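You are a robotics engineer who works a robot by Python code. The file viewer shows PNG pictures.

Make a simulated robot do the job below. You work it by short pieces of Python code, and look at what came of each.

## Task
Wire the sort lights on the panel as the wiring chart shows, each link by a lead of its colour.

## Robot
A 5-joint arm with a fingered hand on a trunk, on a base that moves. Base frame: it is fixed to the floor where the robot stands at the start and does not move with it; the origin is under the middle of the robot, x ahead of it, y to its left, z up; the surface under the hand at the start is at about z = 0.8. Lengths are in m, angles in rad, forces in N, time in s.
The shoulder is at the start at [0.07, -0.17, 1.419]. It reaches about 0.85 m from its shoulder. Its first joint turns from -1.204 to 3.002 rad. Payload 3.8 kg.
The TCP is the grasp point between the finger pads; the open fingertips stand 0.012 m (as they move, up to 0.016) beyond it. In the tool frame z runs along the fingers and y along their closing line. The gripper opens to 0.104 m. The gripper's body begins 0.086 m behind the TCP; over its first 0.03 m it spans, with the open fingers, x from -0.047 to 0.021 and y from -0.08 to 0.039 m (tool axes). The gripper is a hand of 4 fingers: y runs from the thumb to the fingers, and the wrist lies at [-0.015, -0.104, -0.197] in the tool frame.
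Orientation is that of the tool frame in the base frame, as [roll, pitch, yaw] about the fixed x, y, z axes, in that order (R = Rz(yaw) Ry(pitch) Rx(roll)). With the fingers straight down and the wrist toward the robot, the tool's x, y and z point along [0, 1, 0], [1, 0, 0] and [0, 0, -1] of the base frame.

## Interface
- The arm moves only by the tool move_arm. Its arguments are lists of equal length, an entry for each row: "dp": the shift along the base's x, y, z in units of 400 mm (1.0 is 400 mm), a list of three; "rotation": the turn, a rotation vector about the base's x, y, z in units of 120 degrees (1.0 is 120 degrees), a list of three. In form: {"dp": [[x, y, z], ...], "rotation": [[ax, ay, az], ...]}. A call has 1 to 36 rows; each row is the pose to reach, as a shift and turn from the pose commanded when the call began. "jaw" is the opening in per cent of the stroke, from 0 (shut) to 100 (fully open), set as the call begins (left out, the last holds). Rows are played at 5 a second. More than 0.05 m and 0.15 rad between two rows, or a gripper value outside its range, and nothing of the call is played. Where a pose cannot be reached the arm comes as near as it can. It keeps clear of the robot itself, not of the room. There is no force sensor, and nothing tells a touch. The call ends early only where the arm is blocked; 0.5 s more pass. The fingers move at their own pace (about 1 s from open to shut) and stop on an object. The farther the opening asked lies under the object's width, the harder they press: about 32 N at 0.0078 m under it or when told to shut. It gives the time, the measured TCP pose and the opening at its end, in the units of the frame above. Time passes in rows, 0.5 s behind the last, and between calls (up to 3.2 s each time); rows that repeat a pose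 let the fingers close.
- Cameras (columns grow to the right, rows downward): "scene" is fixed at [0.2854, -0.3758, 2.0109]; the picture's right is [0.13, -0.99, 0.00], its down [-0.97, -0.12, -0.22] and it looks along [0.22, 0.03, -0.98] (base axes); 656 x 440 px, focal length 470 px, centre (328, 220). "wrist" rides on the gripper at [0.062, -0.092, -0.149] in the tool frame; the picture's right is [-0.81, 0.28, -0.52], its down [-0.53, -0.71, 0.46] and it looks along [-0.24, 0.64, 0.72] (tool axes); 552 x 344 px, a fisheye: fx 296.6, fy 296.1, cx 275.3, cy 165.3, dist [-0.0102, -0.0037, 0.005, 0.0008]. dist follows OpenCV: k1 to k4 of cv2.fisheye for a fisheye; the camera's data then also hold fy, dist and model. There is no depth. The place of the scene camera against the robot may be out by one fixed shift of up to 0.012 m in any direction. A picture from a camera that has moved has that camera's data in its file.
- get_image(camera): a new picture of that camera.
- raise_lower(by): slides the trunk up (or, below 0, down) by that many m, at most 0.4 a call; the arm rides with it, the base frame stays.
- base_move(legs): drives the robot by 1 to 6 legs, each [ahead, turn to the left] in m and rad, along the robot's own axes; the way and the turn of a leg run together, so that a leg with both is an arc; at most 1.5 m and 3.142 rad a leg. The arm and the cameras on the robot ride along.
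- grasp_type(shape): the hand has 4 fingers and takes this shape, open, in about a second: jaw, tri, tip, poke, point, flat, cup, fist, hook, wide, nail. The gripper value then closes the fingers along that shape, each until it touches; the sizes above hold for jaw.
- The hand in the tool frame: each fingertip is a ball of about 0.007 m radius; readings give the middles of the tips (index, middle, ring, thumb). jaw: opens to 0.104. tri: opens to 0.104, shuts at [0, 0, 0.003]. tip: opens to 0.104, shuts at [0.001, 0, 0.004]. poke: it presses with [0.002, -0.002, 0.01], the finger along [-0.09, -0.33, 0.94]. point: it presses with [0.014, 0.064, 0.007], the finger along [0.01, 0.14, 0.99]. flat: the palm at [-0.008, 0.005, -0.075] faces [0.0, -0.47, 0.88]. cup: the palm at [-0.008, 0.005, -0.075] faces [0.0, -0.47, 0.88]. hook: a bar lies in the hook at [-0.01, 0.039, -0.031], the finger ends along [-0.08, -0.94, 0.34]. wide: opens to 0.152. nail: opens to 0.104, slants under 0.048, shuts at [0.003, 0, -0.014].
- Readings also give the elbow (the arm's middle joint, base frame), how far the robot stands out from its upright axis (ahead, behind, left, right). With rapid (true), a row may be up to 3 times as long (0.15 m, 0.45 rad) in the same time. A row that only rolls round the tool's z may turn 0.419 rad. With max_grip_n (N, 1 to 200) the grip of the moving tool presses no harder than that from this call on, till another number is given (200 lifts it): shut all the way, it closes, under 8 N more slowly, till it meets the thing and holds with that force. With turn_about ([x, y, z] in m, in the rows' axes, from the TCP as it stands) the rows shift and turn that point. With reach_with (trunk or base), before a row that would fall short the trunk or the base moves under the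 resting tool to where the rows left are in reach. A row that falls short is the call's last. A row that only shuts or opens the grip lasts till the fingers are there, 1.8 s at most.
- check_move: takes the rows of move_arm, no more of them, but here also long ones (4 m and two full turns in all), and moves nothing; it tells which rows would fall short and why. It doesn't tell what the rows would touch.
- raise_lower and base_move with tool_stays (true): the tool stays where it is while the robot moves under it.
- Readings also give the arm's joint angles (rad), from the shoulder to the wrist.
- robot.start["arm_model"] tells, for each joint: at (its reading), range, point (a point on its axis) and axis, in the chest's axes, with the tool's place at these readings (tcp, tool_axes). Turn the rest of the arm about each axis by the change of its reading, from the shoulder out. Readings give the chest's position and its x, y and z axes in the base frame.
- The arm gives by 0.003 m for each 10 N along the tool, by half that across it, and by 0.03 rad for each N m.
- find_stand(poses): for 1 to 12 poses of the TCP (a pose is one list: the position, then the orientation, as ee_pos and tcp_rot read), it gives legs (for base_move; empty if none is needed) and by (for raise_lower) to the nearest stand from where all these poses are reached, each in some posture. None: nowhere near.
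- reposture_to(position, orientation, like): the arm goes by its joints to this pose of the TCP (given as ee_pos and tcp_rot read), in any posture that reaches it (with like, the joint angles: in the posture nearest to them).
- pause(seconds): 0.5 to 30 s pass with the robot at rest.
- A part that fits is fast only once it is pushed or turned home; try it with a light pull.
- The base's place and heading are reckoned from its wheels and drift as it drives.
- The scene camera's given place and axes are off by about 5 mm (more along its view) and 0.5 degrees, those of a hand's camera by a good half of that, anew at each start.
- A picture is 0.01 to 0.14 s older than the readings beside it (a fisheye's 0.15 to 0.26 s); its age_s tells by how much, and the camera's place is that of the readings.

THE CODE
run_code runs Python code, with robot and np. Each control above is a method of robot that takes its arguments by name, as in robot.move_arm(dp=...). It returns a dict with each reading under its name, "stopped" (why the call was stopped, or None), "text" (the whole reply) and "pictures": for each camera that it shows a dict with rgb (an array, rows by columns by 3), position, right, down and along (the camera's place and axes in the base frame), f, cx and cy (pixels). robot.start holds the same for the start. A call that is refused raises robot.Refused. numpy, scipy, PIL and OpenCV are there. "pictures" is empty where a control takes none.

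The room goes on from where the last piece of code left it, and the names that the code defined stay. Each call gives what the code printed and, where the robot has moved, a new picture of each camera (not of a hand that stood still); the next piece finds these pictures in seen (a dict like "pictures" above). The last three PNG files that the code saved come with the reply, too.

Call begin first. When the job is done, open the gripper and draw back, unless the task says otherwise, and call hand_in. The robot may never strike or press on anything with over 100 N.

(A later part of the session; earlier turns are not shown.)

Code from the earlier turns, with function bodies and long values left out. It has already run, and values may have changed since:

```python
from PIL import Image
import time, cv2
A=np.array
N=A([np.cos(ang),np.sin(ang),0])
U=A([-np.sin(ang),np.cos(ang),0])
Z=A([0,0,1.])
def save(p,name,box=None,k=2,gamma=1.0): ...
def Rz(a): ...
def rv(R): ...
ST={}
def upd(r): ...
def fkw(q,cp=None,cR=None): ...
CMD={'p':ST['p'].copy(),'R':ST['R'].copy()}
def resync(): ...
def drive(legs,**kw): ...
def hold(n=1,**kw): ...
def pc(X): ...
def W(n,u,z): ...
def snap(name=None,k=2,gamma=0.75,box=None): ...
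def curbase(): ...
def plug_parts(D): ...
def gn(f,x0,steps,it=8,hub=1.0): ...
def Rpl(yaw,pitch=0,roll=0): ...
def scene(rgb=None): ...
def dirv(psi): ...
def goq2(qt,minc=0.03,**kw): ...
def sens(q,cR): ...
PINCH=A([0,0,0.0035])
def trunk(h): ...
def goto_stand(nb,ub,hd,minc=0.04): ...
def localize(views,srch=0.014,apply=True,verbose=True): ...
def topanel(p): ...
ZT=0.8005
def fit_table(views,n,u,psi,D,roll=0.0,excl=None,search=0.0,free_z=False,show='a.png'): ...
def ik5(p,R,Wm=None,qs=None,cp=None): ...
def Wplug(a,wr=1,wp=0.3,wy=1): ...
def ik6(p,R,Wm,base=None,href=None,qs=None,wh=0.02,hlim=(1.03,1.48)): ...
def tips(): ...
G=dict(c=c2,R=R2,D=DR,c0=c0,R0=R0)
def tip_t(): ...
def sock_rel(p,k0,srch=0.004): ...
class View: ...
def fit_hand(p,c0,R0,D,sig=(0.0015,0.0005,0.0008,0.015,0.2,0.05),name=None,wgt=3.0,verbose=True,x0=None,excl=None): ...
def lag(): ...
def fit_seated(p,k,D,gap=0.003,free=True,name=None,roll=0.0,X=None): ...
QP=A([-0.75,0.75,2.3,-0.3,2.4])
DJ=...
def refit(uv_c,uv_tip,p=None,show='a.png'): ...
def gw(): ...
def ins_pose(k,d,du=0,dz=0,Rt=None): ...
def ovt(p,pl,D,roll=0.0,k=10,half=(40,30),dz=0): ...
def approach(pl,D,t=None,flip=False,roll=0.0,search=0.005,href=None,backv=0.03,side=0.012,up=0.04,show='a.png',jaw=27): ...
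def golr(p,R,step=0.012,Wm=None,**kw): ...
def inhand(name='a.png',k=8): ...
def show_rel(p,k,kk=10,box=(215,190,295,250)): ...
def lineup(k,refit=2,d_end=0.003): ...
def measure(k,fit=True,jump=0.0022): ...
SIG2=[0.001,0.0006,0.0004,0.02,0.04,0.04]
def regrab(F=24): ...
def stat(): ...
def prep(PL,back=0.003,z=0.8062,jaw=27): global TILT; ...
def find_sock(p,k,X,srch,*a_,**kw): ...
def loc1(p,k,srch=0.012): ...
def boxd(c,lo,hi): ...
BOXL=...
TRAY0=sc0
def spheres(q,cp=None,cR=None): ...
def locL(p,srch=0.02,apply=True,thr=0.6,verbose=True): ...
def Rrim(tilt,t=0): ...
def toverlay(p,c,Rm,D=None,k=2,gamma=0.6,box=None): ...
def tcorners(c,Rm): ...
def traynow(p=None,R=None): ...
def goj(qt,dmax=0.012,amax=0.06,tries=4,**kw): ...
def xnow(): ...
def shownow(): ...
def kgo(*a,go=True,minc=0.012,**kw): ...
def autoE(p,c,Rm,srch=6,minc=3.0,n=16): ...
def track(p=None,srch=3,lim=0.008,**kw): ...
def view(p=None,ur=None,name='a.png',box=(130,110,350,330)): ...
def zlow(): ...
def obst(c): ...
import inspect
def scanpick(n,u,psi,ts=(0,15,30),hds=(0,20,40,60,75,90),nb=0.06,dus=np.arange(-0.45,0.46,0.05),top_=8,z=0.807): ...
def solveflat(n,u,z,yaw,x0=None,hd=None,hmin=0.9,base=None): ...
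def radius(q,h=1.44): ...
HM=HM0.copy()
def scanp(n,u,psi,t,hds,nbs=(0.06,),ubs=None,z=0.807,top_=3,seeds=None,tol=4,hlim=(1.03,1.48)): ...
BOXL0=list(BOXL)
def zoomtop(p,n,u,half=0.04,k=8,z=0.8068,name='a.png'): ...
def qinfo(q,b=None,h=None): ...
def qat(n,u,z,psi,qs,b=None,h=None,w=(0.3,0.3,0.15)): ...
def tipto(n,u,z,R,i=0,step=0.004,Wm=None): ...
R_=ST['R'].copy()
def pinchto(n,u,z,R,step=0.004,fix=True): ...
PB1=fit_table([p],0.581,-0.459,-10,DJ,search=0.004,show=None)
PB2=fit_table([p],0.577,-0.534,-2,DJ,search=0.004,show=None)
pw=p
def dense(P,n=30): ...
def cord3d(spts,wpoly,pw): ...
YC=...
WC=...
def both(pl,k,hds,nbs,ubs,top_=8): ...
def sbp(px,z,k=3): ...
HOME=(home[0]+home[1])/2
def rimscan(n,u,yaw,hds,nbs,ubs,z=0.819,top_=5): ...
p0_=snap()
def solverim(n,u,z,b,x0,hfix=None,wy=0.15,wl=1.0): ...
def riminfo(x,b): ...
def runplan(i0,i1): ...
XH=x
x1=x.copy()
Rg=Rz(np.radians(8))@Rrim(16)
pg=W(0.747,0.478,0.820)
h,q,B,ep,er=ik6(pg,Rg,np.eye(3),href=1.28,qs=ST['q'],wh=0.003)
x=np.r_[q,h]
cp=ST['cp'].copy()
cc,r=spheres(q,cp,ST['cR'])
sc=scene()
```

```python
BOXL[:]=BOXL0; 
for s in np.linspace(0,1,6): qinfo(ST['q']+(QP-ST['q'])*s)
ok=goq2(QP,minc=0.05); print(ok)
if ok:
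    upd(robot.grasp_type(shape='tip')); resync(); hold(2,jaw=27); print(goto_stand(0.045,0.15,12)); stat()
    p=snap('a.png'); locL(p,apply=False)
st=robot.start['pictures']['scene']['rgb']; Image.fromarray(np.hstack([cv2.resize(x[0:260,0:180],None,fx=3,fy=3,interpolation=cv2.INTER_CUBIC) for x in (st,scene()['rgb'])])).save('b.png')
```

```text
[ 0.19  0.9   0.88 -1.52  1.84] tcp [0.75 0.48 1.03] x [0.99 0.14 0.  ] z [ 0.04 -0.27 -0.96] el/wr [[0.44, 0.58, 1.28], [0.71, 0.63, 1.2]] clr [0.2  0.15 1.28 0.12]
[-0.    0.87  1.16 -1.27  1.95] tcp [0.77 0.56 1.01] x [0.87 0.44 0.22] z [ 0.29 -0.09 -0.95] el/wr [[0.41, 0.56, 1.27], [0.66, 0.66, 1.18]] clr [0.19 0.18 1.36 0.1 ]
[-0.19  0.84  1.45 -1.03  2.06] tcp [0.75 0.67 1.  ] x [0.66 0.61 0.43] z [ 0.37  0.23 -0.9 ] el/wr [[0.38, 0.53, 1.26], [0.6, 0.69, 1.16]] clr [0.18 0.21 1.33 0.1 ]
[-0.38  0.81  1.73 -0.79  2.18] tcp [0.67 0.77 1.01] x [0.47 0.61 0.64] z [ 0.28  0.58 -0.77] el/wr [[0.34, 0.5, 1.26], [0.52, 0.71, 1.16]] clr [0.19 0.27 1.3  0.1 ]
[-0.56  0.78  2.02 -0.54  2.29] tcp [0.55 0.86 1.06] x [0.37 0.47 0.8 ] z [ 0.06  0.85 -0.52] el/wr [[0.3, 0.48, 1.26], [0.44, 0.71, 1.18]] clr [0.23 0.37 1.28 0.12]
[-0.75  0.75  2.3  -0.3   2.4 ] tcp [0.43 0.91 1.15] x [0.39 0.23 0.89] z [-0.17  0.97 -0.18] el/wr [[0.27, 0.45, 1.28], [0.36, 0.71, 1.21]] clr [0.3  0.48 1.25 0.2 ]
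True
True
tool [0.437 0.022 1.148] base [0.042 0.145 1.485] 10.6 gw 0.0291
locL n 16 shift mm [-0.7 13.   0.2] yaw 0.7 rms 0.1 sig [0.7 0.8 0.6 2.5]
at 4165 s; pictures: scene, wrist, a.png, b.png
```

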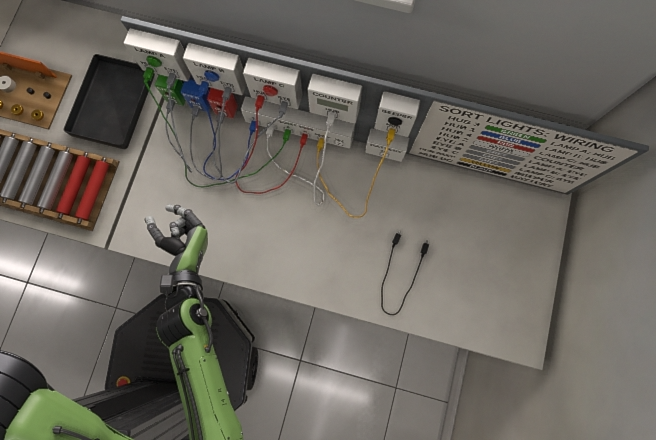

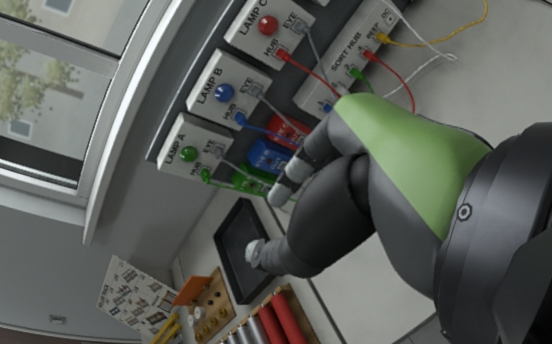

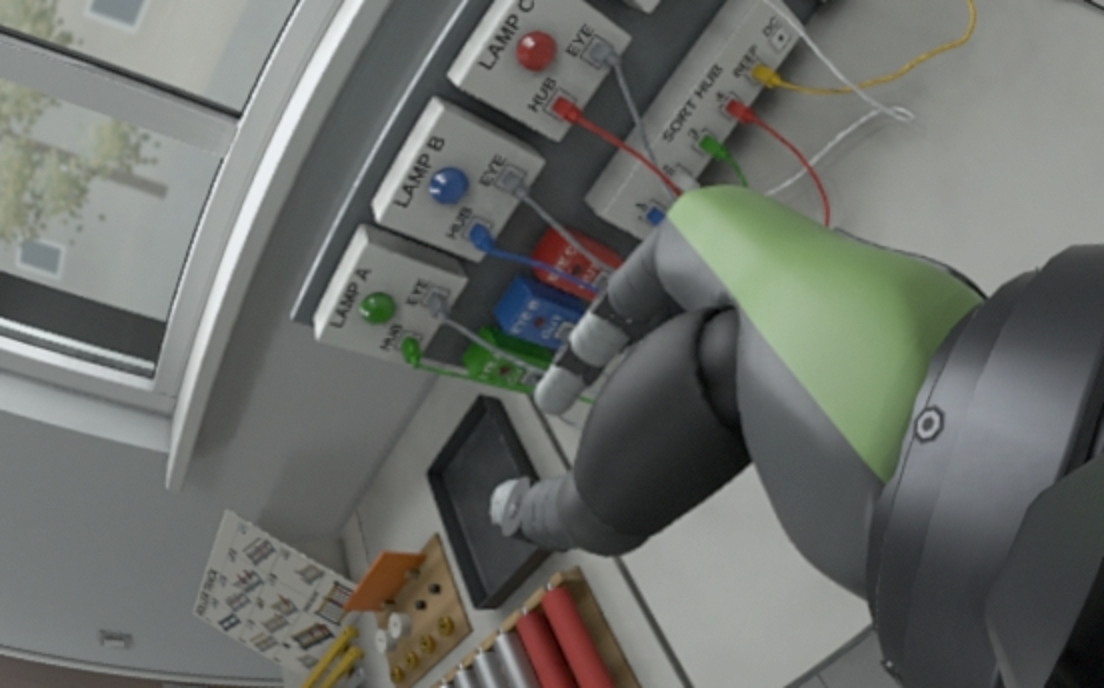

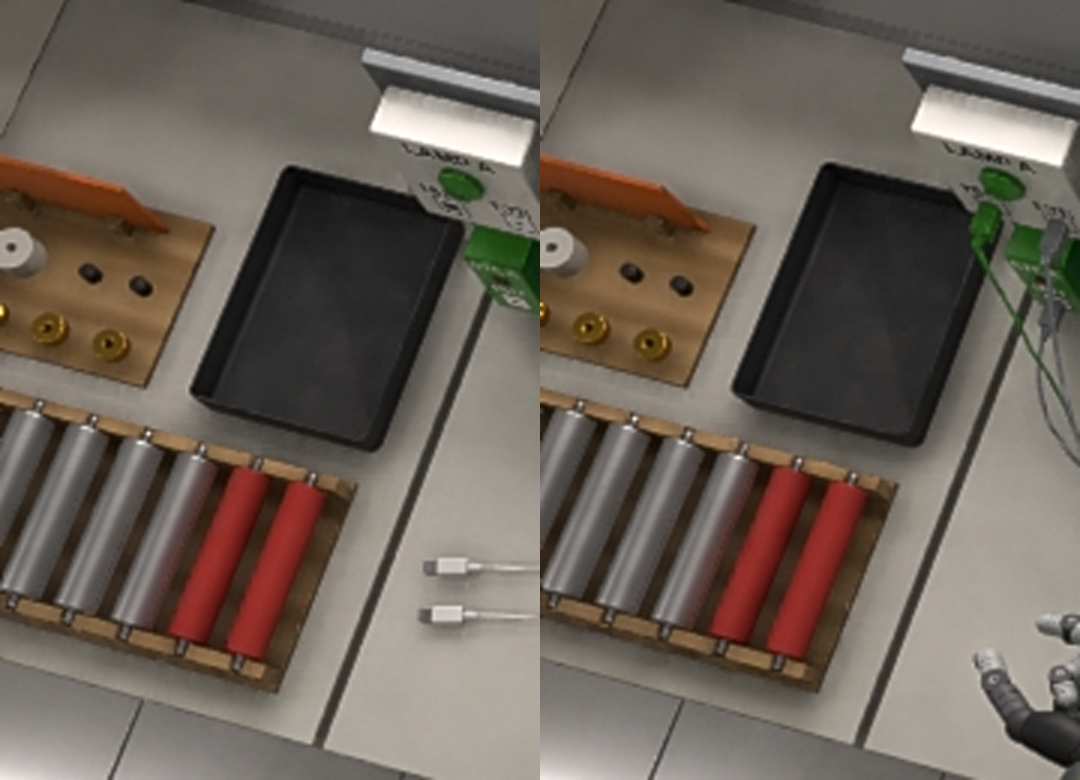

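```python
locL(p); stat(); PL=approach((PB1[0],PB1[1],PB1[2]),DJ,search=0.012); print(PL); stat(); p=snap(); locL(p,apply=False)
```

```text
locL n 16 shift mm [-0.7 13.   0.2] yaw 0.7 rms 0.1 sig [0.7 0.8 0.6 2.5]
tool [0.437 0.013 1.148] base [0.044 0.141 1.485] 9.9 gw 0.0291
h 1.252 [-0.13  0.93  1.26 -0.88  2.42] err deg [0. 0. 0.]
plug [ 0.5832 -0.4544  0.8072] -13.3 cost 0.24
(np.float64(0.5831688617531212), np.float64(-0.45436878593977326), np.float64(-13.308669725456733))
tool [ 0.552 -0.44   0.852] base [0.043 0.14  1.255] 10.0 gw 0.0291
locL too few 0
at 4174 s; pictures: scene, wrist, a.png
```

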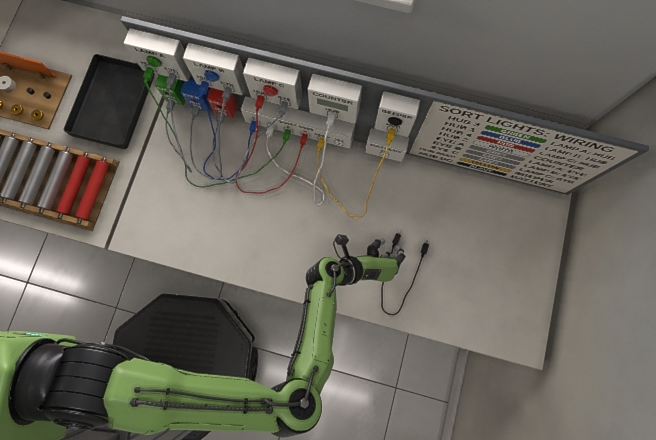

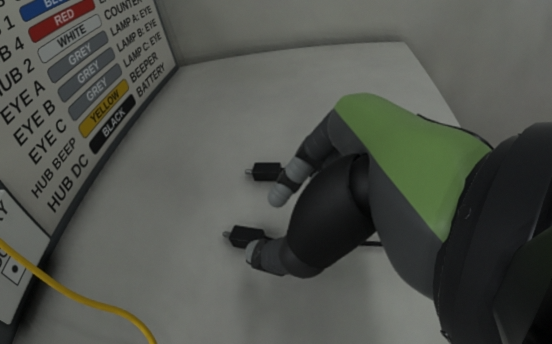

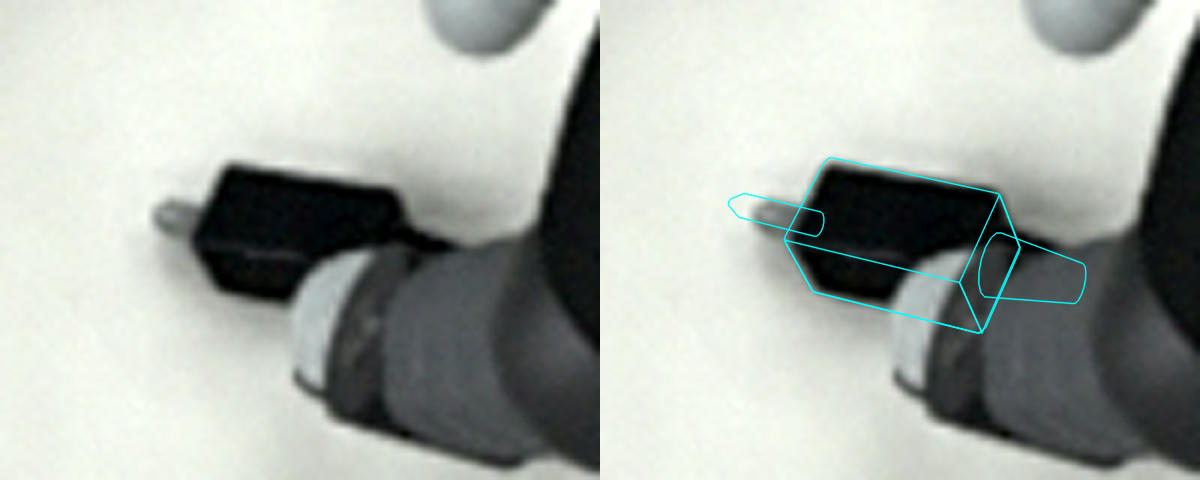

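```python
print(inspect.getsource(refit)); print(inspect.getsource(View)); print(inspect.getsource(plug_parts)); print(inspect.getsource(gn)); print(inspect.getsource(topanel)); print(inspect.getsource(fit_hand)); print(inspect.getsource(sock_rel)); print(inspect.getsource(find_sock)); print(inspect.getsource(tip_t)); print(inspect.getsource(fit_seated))
VB=[snap()]; R_=CMD['R'].copy(); p0_=CMD['p'].copy()
for d in ((-0.012,0.018,0.0),(-0.035,-0.012,-0.02)):
    golr(p0_+d[0]*N+d[1]*U+d[2]*Z,R_,step=0.008,Wm=np.eye(3)*0.5); hold(2); VB.append(snap())
golr(p0_,R_,step=0.008,Wm=np.eye(3)*0.5)
save(np.hstack([ovt(v,PL,DJ,0,k=5,half=(40,30))[:, :400] for v in VB]+[ovt(VB[1],PL,DJ,0,k=5,half=(40,30))[:, 400:]]),'a.png',k=1)
```

```text
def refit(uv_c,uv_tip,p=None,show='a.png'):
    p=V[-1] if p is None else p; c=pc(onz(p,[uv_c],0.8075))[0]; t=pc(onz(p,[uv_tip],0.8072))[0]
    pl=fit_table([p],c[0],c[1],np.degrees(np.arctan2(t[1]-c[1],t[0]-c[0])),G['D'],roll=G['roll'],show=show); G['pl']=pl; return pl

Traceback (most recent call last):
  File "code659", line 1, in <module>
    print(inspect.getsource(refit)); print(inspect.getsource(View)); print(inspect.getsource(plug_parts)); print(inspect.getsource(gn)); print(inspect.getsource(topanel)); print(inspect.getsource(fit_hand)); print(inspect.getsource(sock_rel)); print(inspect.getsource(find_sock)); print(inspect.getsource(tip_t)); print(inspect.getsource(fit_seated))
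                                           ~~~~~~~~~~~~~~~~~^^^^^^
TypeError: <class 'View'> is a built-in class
at 4174 s; pictures: none, as the robot has not moved
```

```python
VB=[snap()]; R_=CMD['R'].copy(); p0_=CMD['p'].copy()
for d in ((-0.012,0.018,0.0),(-0.035,-0.012,-0.02)):
    golr(p0_+d[0]*N+d[1]*U+d[2]*Z,R_,step=0.008,Wm=np.eye(3)*0.5); hold(2); VB.append(snap())
golr(p0_,R_,step=0.008,Wm=np.eye(3)*0.5)
save(np.vstack([ovt(v,PL,DJ,0,k=7,half=(40,24)) for v in VB[1:]]),'a.png',k=1)
```

```text
at 4180 s; pictures: scene, wrist, a.png
```

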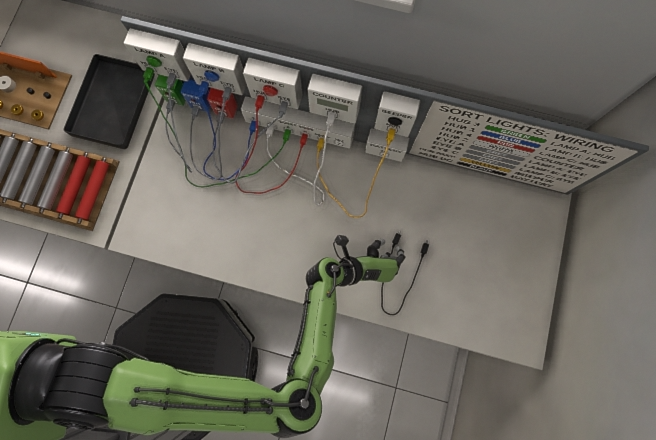

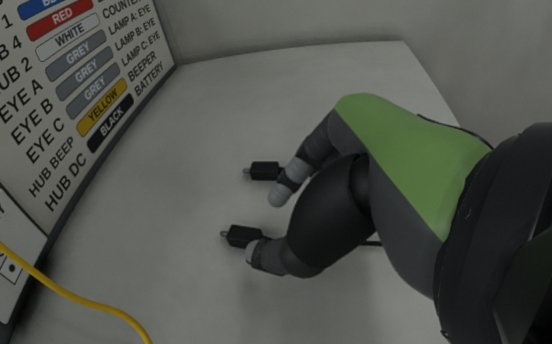

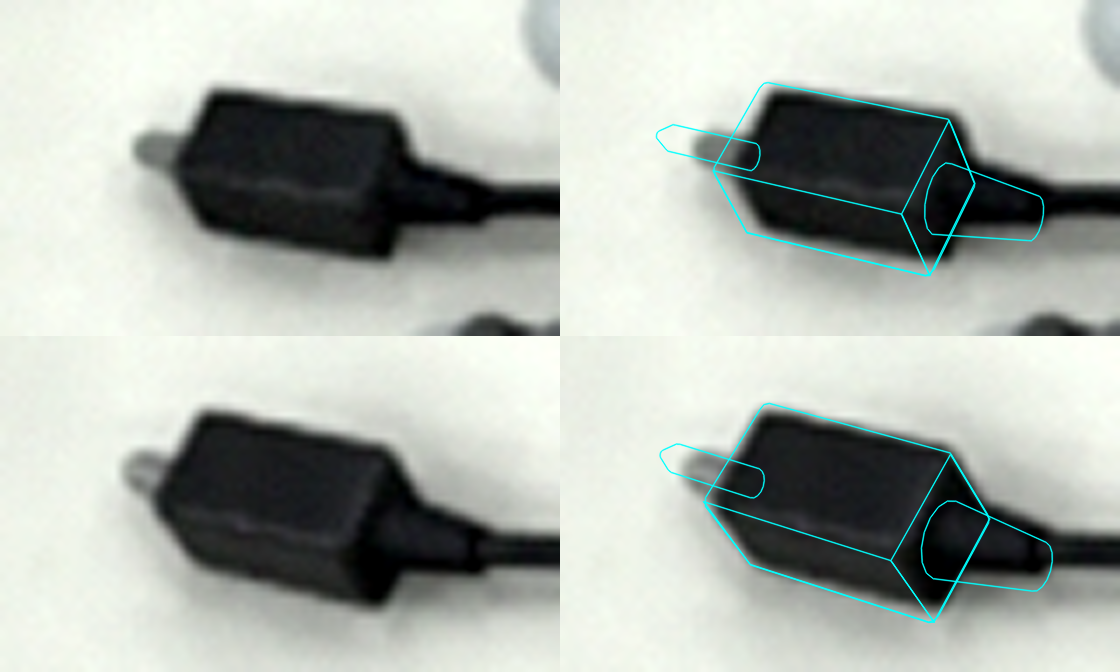

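```python
obsB=[(VB[1],(0.583,-0.456,-10)),(VB[2],(0.583,-0.456,-10)),(pw,PB1),(pw,PB2)]
DB=dict(DJ,Ln=0.010,wn=0.005,hn=0.005,ch=0.001)
keys=['L','w','h','Ln','wn','Lr','r1']
for rep in range(3):
    pls=[fit_table([v],*pl,DB,search=0.003 if rep==0 else 0,show=None) for v,pl in obsB]; obsB=[(v,pl) for (v,_),pl in zip(obsB,pls)]
    pv=[topanel(v) for v,_ in obsB]; vs=[View(v,A([pl[0],pl[1],ZT+DB['h']/2]),Rpl(np.radians(pl[2])),DB,HM) for v,pl in zip(pv,pls)]
    def ff(x):
        D=dict(DB,**dict(zip(keys,x[:7]))); D['hn']=D['wn']
        return np.concatenate([v.res(A([x[7+3*i],x[8+3*i],ZT+D['h']/2]),Rpl(x[9+3*i]),D) for i,v in enumerate(vs)])
    x0=np.r_[[DB[k] for k in keys],np.ravel([[pl[0],pl[1],np.radians(pl[2])] for pl in pls])]
    x,cst=gn(ff,x0,[3e-4]*7+[3e-4,3e-4,0.02]*4); DB.update(dict(zip(keys,map(float,x[:7])))); DB['hn']=DB['wn']; obsB=[(v,(x[7+3*i],x[8+3*i],np.degrees(x[9+3*i]))) for i,(v,_) in enumerate(obsB)]; print({k:round(DB[k]*1e3,1) for k in keys},cst)
save(np.vstack([np.hstack([ovt(v,pl,DB,0,k=6,half=(34,24)) for v,pl in obsB[i:i+2]]) for i in (0,2)]),'a.png',k=1)
```

```text
plug [ 0.5818 -0.455   0.8072] -10.2 cost 0.11
plug [ 0.5828 -0.4547  0.8072] -10.3 cost 0.17
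plug [ 0.5832 -0.4578  0.8072] -9.6 cost 0.26
plug [ 0.5783 -0.5333  0.8072] -2.7 cost 0.2
{'L': 26.2, 'w': 13.9, 'h': 13.7, 'Ln': 8.9, 'wn': 5.3, 'Lr': 11.6, 'r1': 4.3} 0.17097127203326998
plug [ 0.5815 -0.4547  0.8073] -9.9 cost 0.1
plug [ 0.5827 -0.4545  0.8073] -9.8 cost 0.15
plug [ 0.5829 -0.4579  0.8073] -9.8 cost 0.24
plug [ 0.5776 -0.5338  0.8073] -3.8 cost 0.17
{'L': 26.2, 'w': 14.0, 'h': 13.7, 'Ln': 8.9, 'wn': 5.3, 'Lr': 11.6, 'r1': 4.3} 0.1693521672785422
plug [ 0.5815 -0.4547  0.8073] -9.9 cost 0.1
plug [ 0.5827 -0.4545  0.8073] -9.8 cost 0.15
plug [ 0.5829 -0.4579  0.8073] -9.8 cost 0.24
plug [ 0.5776 -0.5338  0.8073] -3.9 cost 0.17
{'L': 26.2, 'w': 14.0, 'h': 13.7, 'Ln': 9.0, 'wn': 5.3, 'Lr': 11.6, 'r1': 4.3} 0.16973354312272754
at 4180 s; pictures: a.png
```

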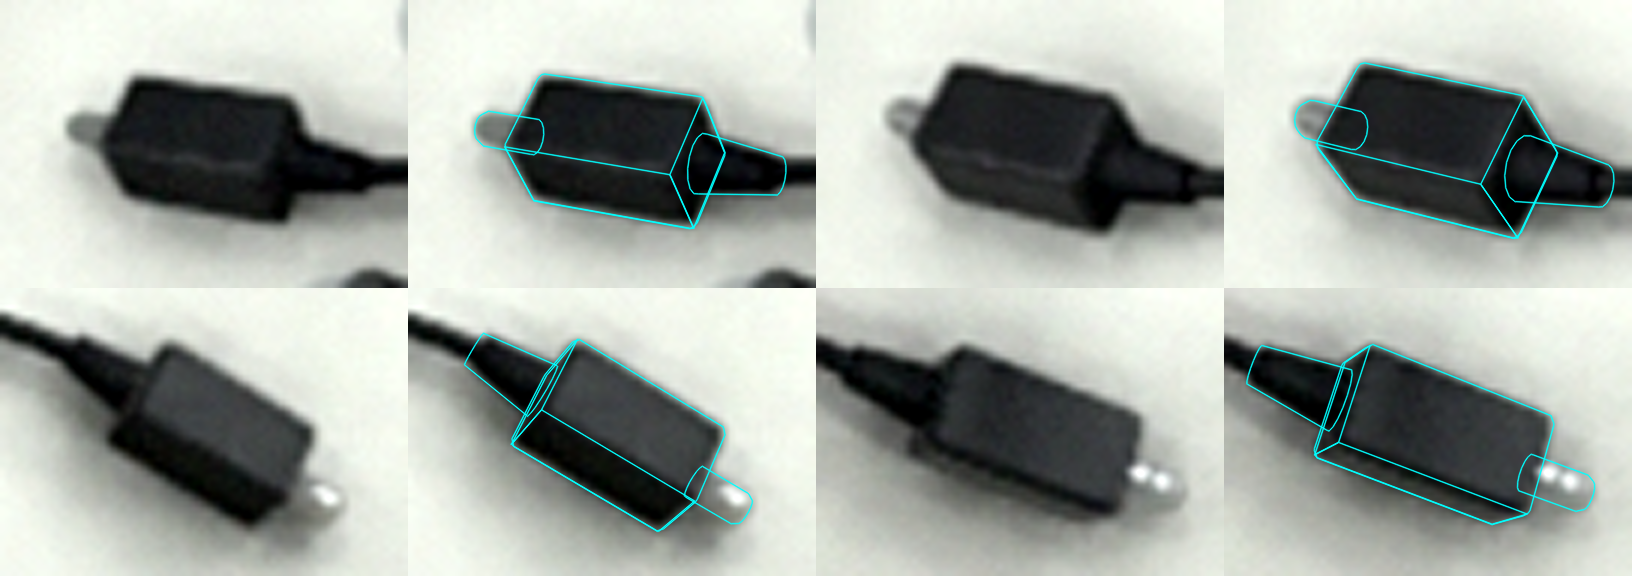

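```python
DB.update(L=0.026,w=0.014,h=0.014,Ln=0.0093,wn=0.0055,hn=0.0055,ch=0.0012,Lr=0.012); G['D']=DB
hold(1); p=snap(); PL=fit_table([p],0.582,-0.4547,-10,DB,search=0.003,show=None); G['pl']=PL
cl=prep(PL,back=0.003)
```

```text
plug [ 0.5814 -0.4545  0.8075] -10.8 cost 0.1
down: off mm [0.8 1.7 3. ] deg [0.2 0.4 0.4] tips z [0.8086 0.8105]
tips rel [array([ -4.2, -13.9]), array([-3.8, 14.2])] z [0.8085 0.8095] gw 0.0131
plug [ 0.5813 -0.4544  0.8075] -13.2 cost 0.13
centre [ 3.9  0.7 -0.1] [-0.4 -0.5 -2.8]
at 4185 s; pictures: scene, wrist, a.png
```

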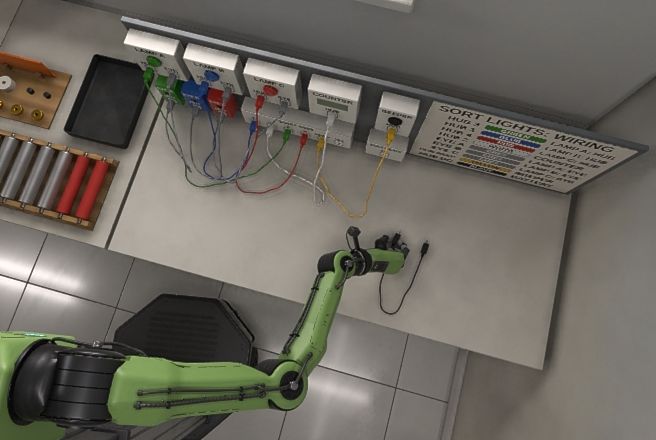

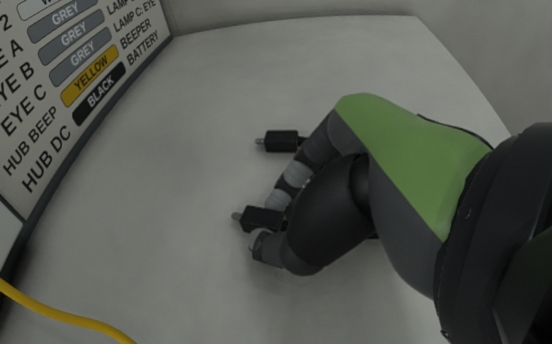

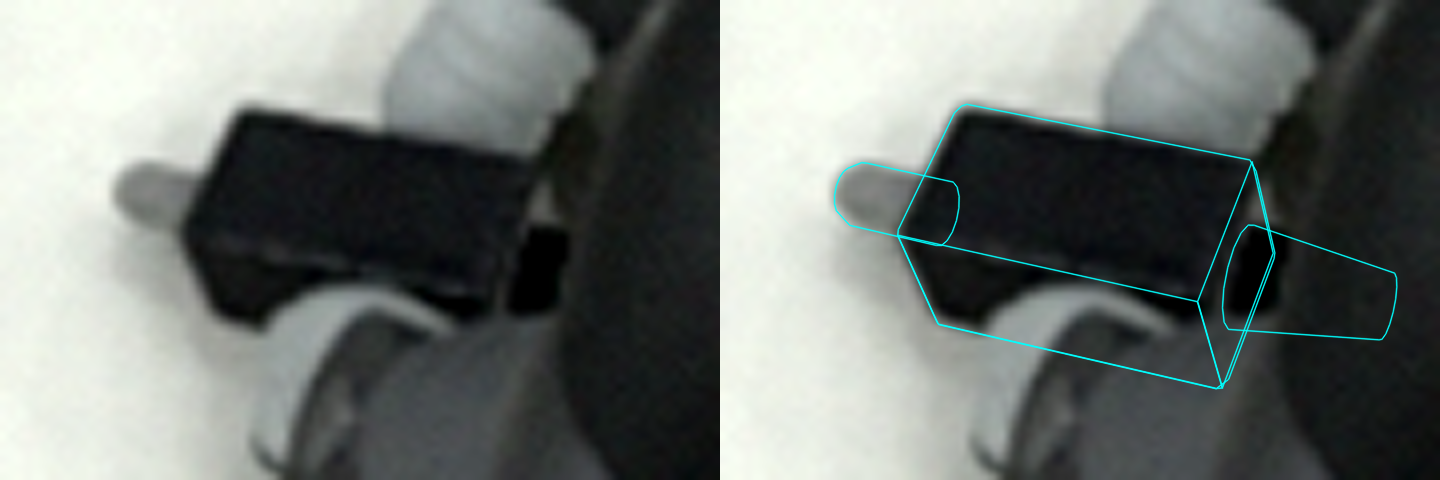

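```python
regrab(F=24); print(lag()); golr(CMD['p']+0.025*Z,CMD['R'],step=0.004,Wm=Wplug(dirv(np.radians(-11)),1,1,1)); hold(1); print(gw(),ST['r']['fingertips'][0],ST['r']['fingertips'][3]); p=inhand()
```

```text
grip 0.0195 0.0152 [0.002, 0.011, 0.0026] [0.0021, -0.0117, 0.0017]
plug [ 0.5834 -0.4528  0.8075] -6.8 cost 0.2
 table: centre [ 3.8  0.8 -0.6] [-0.5 -0.4  3.7]
[0.6 0.8 2.9]
0.0098 [0.0015, 0.0121, 0.0025] [0.0013, -0.0127, 0.0018]
in hand: centre [ 3.9  1.  -0.9] roll,pitch,yaw [-0.   0.5  4.3] tip [26.1  2.7 -1.1] cost 0.15
at 4189 s; pictures: scene, wrist, a.png
```

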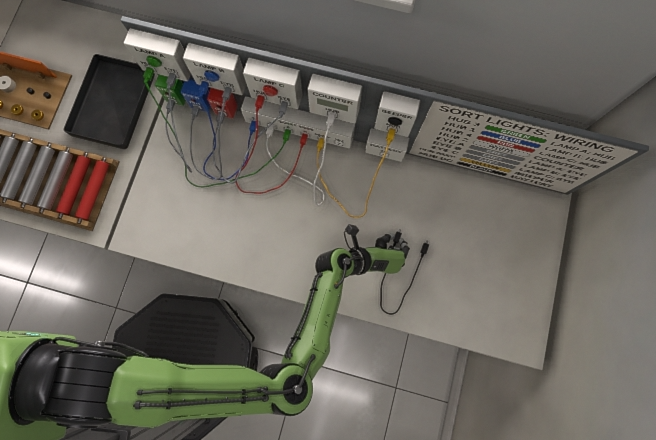

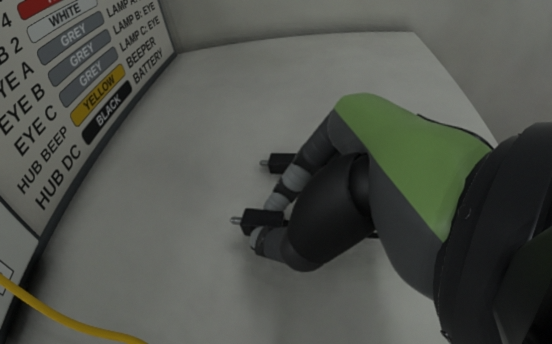

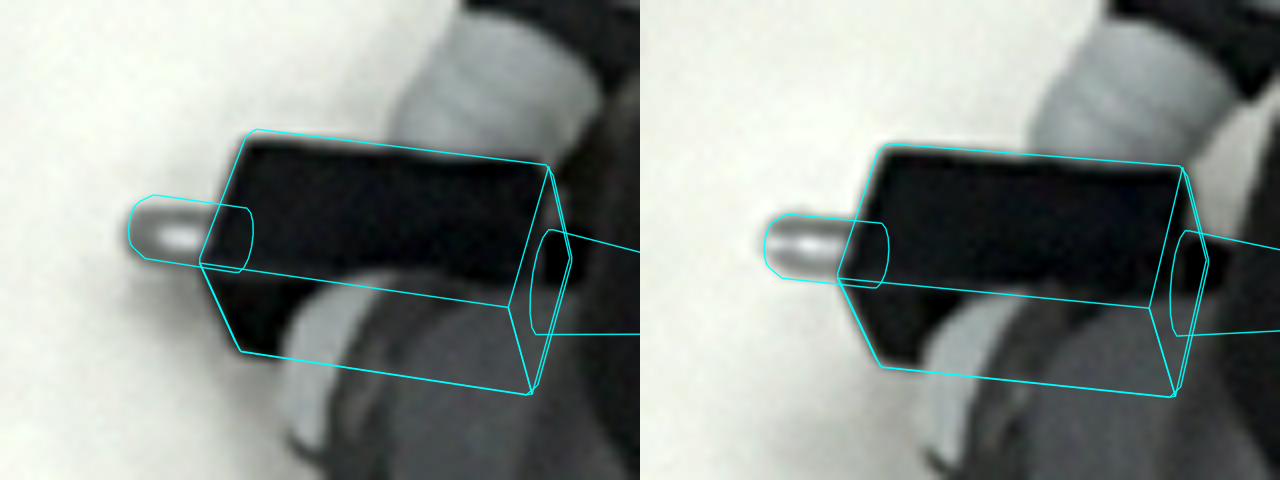

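```python
k='BAT'; pi_,Ri=ins_pose(k,-0.003); hI,qI,B,ep,er=ik6(pi_,Ri,Wplug(N,1,1,1),href=ST['cp'][2],qs=ST['q'],wh=0.003,hlim=(1.03,1.485)); print(hI,qI,er,'now h',ST['cp'][2])
YP=dense(np.vstack([YC[:,:3],[[0.595,-0.34,0.85],[0.605,-0.30,0.83],[0.63,-0.26,0.81]]]),8); WP=dense(np.vstack([WC[:,:3],[[0.60,-0.23,0.83],[0.62,-0.245,0.805]]]),8)
def cordclr(q,h):
    cp=ST['cp'].copy(); cp[2]=h; cc,r=spheres(q,cp,ST['cR']); m=np.ones(len(r),bool); m[8:11]=False
    return [round(float((np.linalg.norm(cc[m,None]-P[None],axis=2)-r[m,None]).min()),3) for P in (YP,WP)]
def pathq(pts,R,h,qs=None,w=(1,0.6,0.6)):
    cp=ST['cp'].copy(); cp[2]=h; q=ST['q'] if qs is None else qs; out=[]
    for pt in pts:
        q=ik5(W(*pt)-R@PINCH,R,Wplug(N,*w),qs=q,cp=cp); a,B,pp=fkw(q,cp); out.append(q)
        print(pt,np.round(q,2),'err',np.round(np.degrees(Wplug(N,1,1,1)@rv(B@R.T))),'cords Y,W',cordclr(q,h),'el/wr z',np.round(pp[2:4,2],2))
    return out
PT1=[(0.53,-0.44,0.87),(0.52,-0.30,0.89),(0.58,-0.295,0.89),(0.64,-0.295,0.885),(0.68,-0.30,0.875),(0.71,-0.32,0.867),(0.722,-0.345,0.862),(0.725,-0.368,0.859),(0.755,-0.368,0.858)]
_=pathq(PT1,Ri,hI)
```

```text
1.0300000000711125 [ 0.7312  0.7994  1.2973 -1.4099  1.7178] [ 0.2122 -0.0755  0.2461] now h 1.2549
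(0.53, -0.44, 0.87) [-0.13  1.34  1.9  -1.99  2.76] err [-22. -10. -35.] cords Y,W [0.081, 0.108] el/wr z [0.95 0.93]
(0.52, -0.3, 0.89) [-0.39  1.53  2.38 -1.99  2.98] err [-19. -18.  -9.] cords Y,W [0.073, 0.093] el/wr z [1.   0.93]
(0.58, -0.295, 0.89) [ 0.14  1.11  2.22 -1.99  2.37] err [ -9. -10. -11.] cords Y,W [0.054, 0.073] el/wr z [0.89 0.98]
(0.64, -0.295, 0.885) [ 0.48  0.89  1.93 -1.96  1.93] err [-2.  2. -7.] cords Y,W [0.038, 0.044] el/wr z [0.85 1.02]
(0.68, -0.3, 0.875) [ 0.53  0.84  1.79 -1.8   1.87] err [-1.  1. -3.] cords Y,W [0.024, 0.029] el/wr z [0.85 1.01]
(0.71, -0.32, 0.867) [ 0.59  0.82  1.63 -1.66  1.82] err [-0.  0. -1.] cords Y,W [0.004, 0.037] el/wr z [0.85 1.  ]
(0.722, -0.345, 0.862) [ 0.62  0.83  1.51 -1.58  1.8 ] err [-1.  1. -2.] cords Y,W [-0.004, 0.027] el/wr z [0.86 1.  ]
(0.725, -0.368, 0.859) [ 0.64  0.84  1.44 -1.53  1.79] err [-1.  1. -3.] cords Y,W [-0.015, 0.029] el/wr z [0.87 1.  ]
(0.755, -0.368, 0.858) [ 0.73  0.8   1.3  -1.41  1.72] err [ 0. -0.  0.] cords Y,W [-0.005, 0.024] el/wr z [0.87 1.  ]
at 4189 s; pictures: none, as the robot has not moved
```

```python
b=A(curbase())
for dh in (5,8,11,14):
    b_=b+A([0,0,np.radians(dh)]); h,q,B,ep,er=ik6(pi_,Ri,Wplug(N,1,1,1),base=b_,href=1.25,qs=ST['q'],wh=0.003,hlim=(1.03,1.485)); sp,sr=sens(q,Rz(b_[2])); print(dh,round(h,3),np.round(q,2),np.round(er,1),np.round([sp@N,sp@U,sp[2]],2))
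```

```text
5 1.176 [ 0.42  0.84  1.15 -1.11  2.  ] [0. 0. 0.] [-1.6  -0.84  0.89]
8 1.217 [ 0.33  0.87  1.07 -1.    2.1 ] [0. 0. 0.] [-1.45 -0.76  1.11]
11 1.249 [ 0.26  0.89  0.99 -0.91  2.18] [0. 0. 0.] [-1.34 -0.66  1.29]
14 1.275 [ 0.2   0.91  0.9  -0.83  2.26] [-0. -0. -0.] [-1.25 -0.56  1.43]
at 4189 s; pictures: none, as the robot has not moved
```

```python
def pgo(n,u,z,R=None,w=(1,0.6,0.6),step=0.008):
    R=Ri if R is None else R; q=ik5(W(n,u,z)-R@PINCH,R,Wplug(N,*w)); B=fkw(q)[1]
    return golr(W(n,u,z)-B@PINCH,B,step=step,Wm=Wplug(N,*w))
Rn_=CMD['R'].copy()
print(pgo(0.49,-0.455,0.865,Rn_)); drive([[0,float(np.radians(5.5))]]); stat(); print(pgo(0.49,-0.40,0.875,CMD['R'].copy())); drive([[0,float(np.radians(5.5))]]); stat()
hold(1); p=snap(); x=locL(p,apply=False); print(gw()); save(p,'a.png',k=2)
```

```text
True
tool [ 0.543 -0.406  0.868] base [0.044 0.14  1.255] 15.5 gw 0.0098
True
tool [ 0.536 -0.356  0.876] base [0.044 0.141 1.255] 20.9 gw 0.0103
locL too few 1
0.0103
at 4197 s; pictures: scene, wrist, a.png
```

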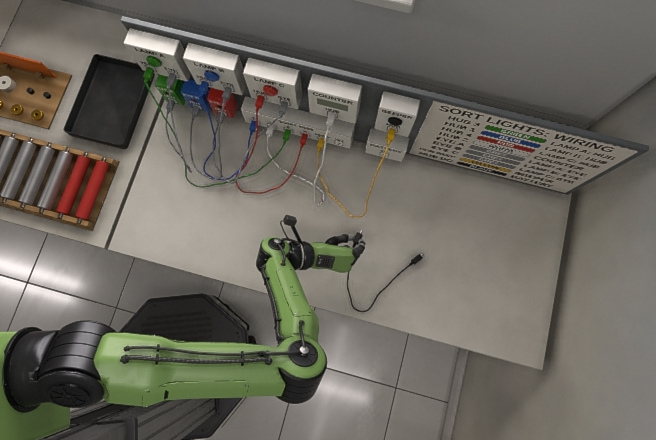

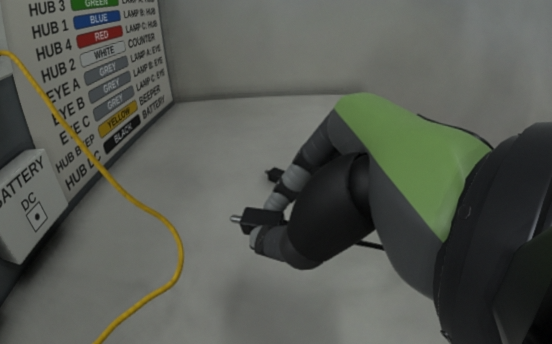

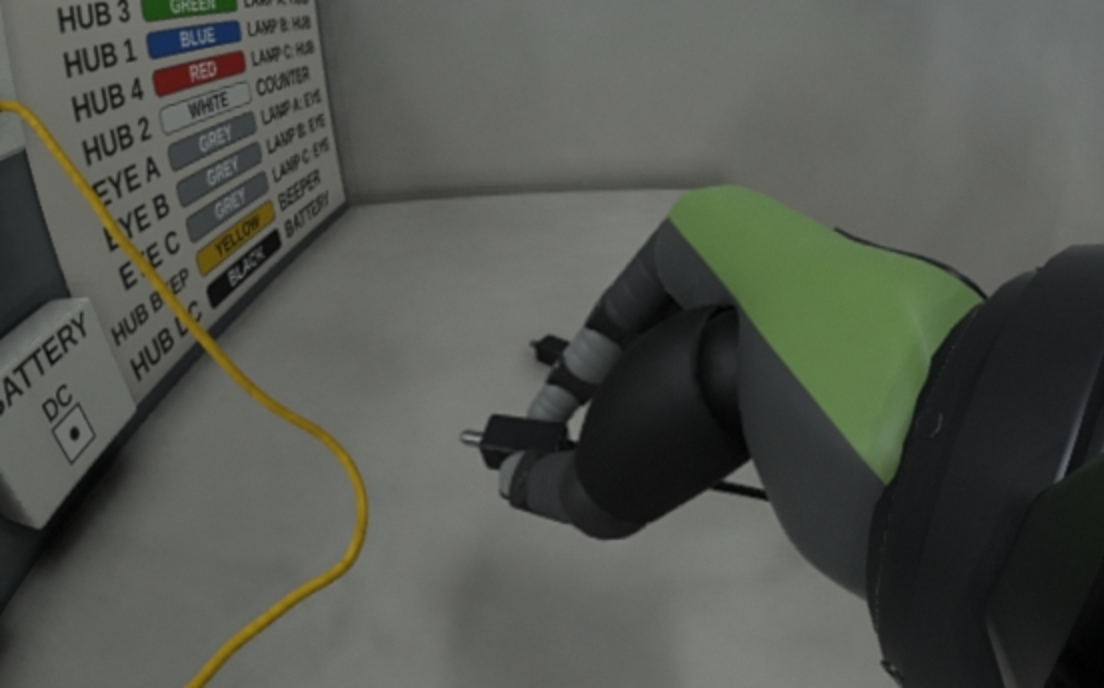

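```python
x=localize([p],apply=False); loc1(p,'BAT')
pi_,Ri=ins_pose(k,-0.003); _=pathq(PT1[1:],Ri,ST['cp'][2])
print(pgo(0.53,-0.297,0.885), pgo(0.60,-0.295,0.89)); hold(1); p1=snap(); localize([p1],apply=False); print(pgo(0.65,-0.295,0.885)); hold(1); p=snap(); localize([p1,p]); stat(); save(p,'a.png',k=2)
```

```text
localize: too few 1
shift [ 0.3  2.1 -0. ]
(0.52, -0.3, 0.89) [-0.63  1.17  2.04 -1.77  2.98] err [-11.   3. -13.] cords Y,W [0.087, 0.107] el/wr z [1.13 1.01]
(0.58, -0.295, 0.89) [-0.57  1.2   1.93 -1.52  2.98] err [-6. -3. -6.] cords Y,W [0.055, 0.073] el/wr z [1.13 1.01]
(0.64, -0.295, 0.885) [-0.37  1.11  1.76 -1.32  2.79] err [-2. -4. -1.] cords Y,W [0.037, 0.047] el/wr z [1.1  1.01]
(0.68, -0.3, 0.875) [-0.15  0.98  1.57 -1.26  2.53] err [-1. -1. -1.] cords Y,W [0.023, 0.031] el/wr z [1.06 1.01]
(0.71, -0.32, 0.867) [-0.    0.93  1.39 -1.15  2.4 ] err [-0. -0. -0.] cords Y,W [0.003, 0.038] el/wr z [1.05 1.  ]
(0.722, -0.345, 0.862) [ 0.06  0.93  1.25 -1.05  2.35] err [-1. -1. -1.] cords Y,W [-0.003, 0.031] el/wr z [1.05 1.  ]
(0.725, -0.368, 0.859) [ 0.08  0.93  1.16 -0.98  2.34] err [-1. -1. -1.] cords Y,W [-0.014, 0.035] el/wr z [1.06 0.99]
(0.755, -0.368, 0.858) [ 0.26  0.88  0.98 -0.9   2.18] err [0. 0. 0.] cords Y,W [-0.005, 0.025] el/wr z [1.05 1.  ]
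True True
localize: too few 1
True
loc ['BAT', 'HDC', 'BAT'] shift mm [-0.4 -1.5  0.4] yaw deg 0.12 rms 0.02 sig [0.6 0.5 0.5 2.9]
tool [ 0.648 -0.292  0.888] base [0.044 0.141 1.255] 20.8 gw 0.0103
at 4204 s; pictures: scene, wrist, a.png
```

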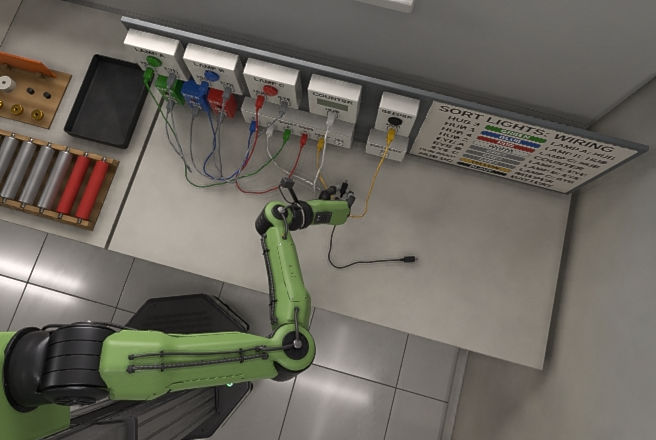

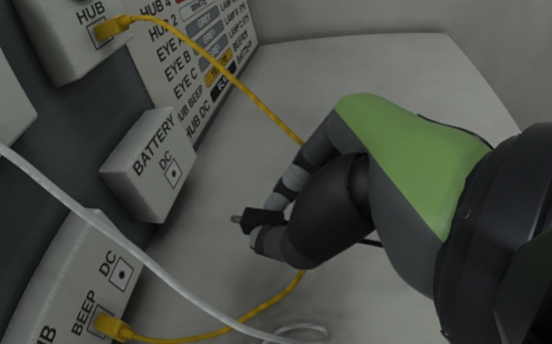

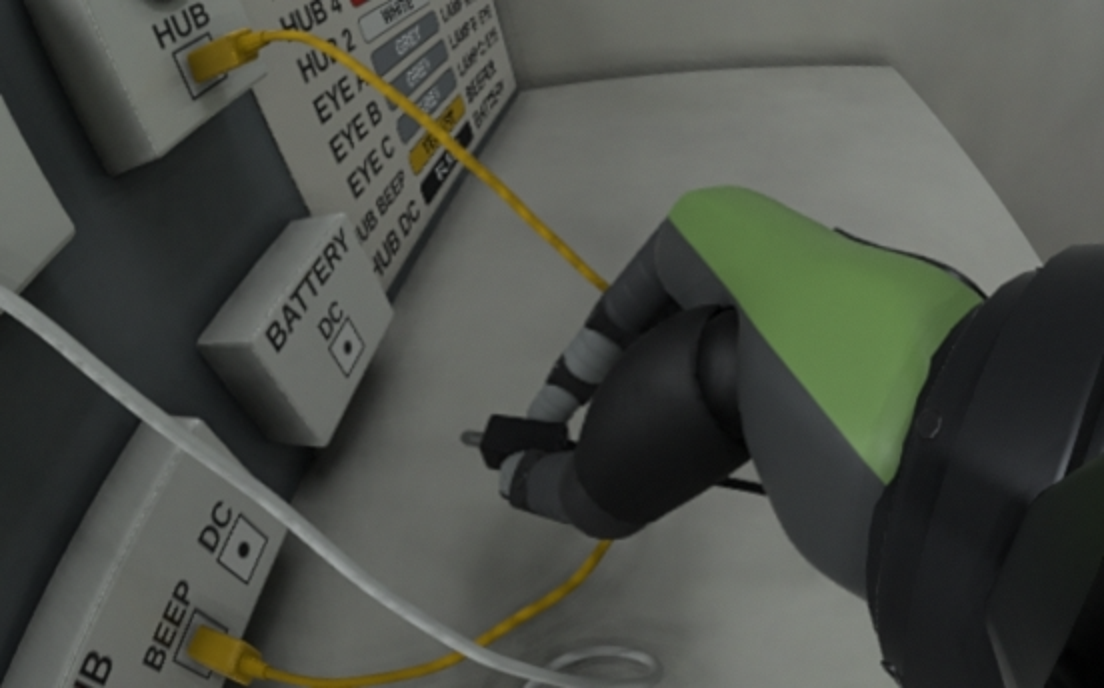

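```python
for pt in PT1[4:8]:
    if not pgo(*pt,step=0.006): break
hold(1); p2=snap(); localize([p,p2]); p,t,e=measure(k,fit=True); print(gw(),lag()); save(show_rel(p,k,box=(170,160,300,260)),'a.png',k=1); print(SIG2)
```

```text
loc ['HDC', 'BAT', 'BAT'] shift mm [-0.5 -0.3  0.1] yaw deg -0.05 rms 0.01 sig [0.5 0.4 0.5 2.8]
 seen ['BAT'] shift [-0.1 -0.1 -0. ]
in hand: centre [ 3.9  0.6 -0.6] roll,pitch,yaw [1.  1.1 5.7] tip [26.1  2.8 -1. ] cost 0.16
 tip to socket mm (n,u,z) [-25.8   2.2   3. ] angles [ 0.4 -0.9  0.3]
0.0105 [0.9 1.3 1.1]
 seen ['BAT'] shift [-0.1 -0.1 -0. ]
[0.001, 0.0006, 0.0004, 0.02, 0.04, 0.04]
at 4211 s; pictures: scene, wrist, a.png
```

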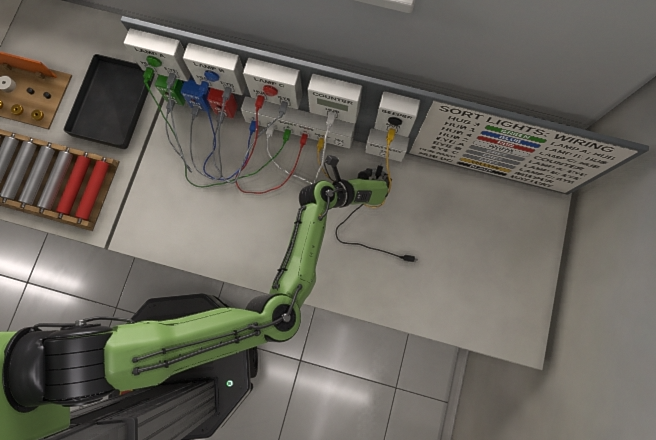

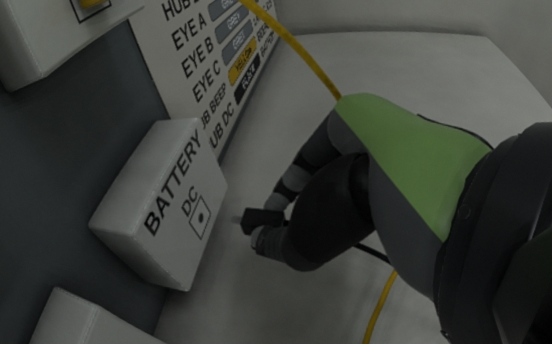

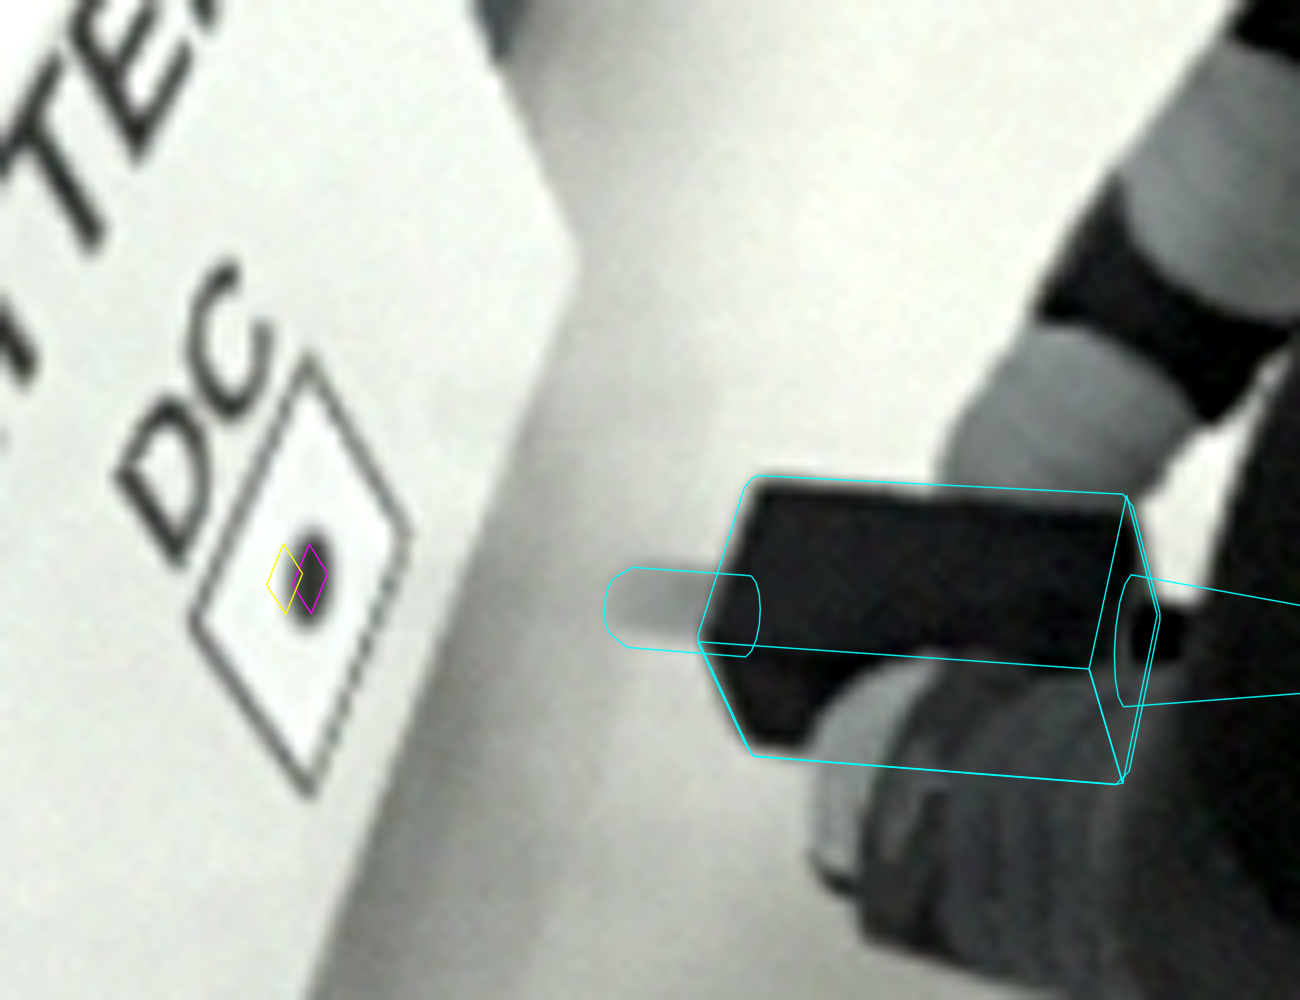

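```python
p,t,e=lineup(k)
```

```text
seen ['BAT'] shift [-0.2 -0.  -0.1]
in hand: centre [ 3.9  0.6 -0.5] roll,pitch,yaw [1.7 1.4 5.6] tip [26.1  2.8 -1. ] cost 0.16
 tip to socket mm (n,u,z) [-25.7   2.2   2.9] angles [ 1.1 -0.6  0.2]
 seen ['BAT'] shift [-1.2 -0.2 -0.3]
in hand: centre [ 3.9  0.7 -0.4] roll,pitch,yaw [1.7 1.4 5.9] tip [26.   3.  -0.9] cost 0.15
 tip to socket mm (n,u,z) [-14.7   0.2   0.4] angles [1.2 0.3 0.9]
 seen ['BAT'] shift [ 0.2  0.9 -0.2]
 tip to socket mm (n,u,z) [-3.4 -1.2 -1.7] angles [1.9 0.5 1. ]
 seen ['BAT'] shift [ 0.2  0.9 -0.2]
[ 0.2  1.2 -0.6]
at 4214 s; pictures: scene, wrist, b.png, a.png
```

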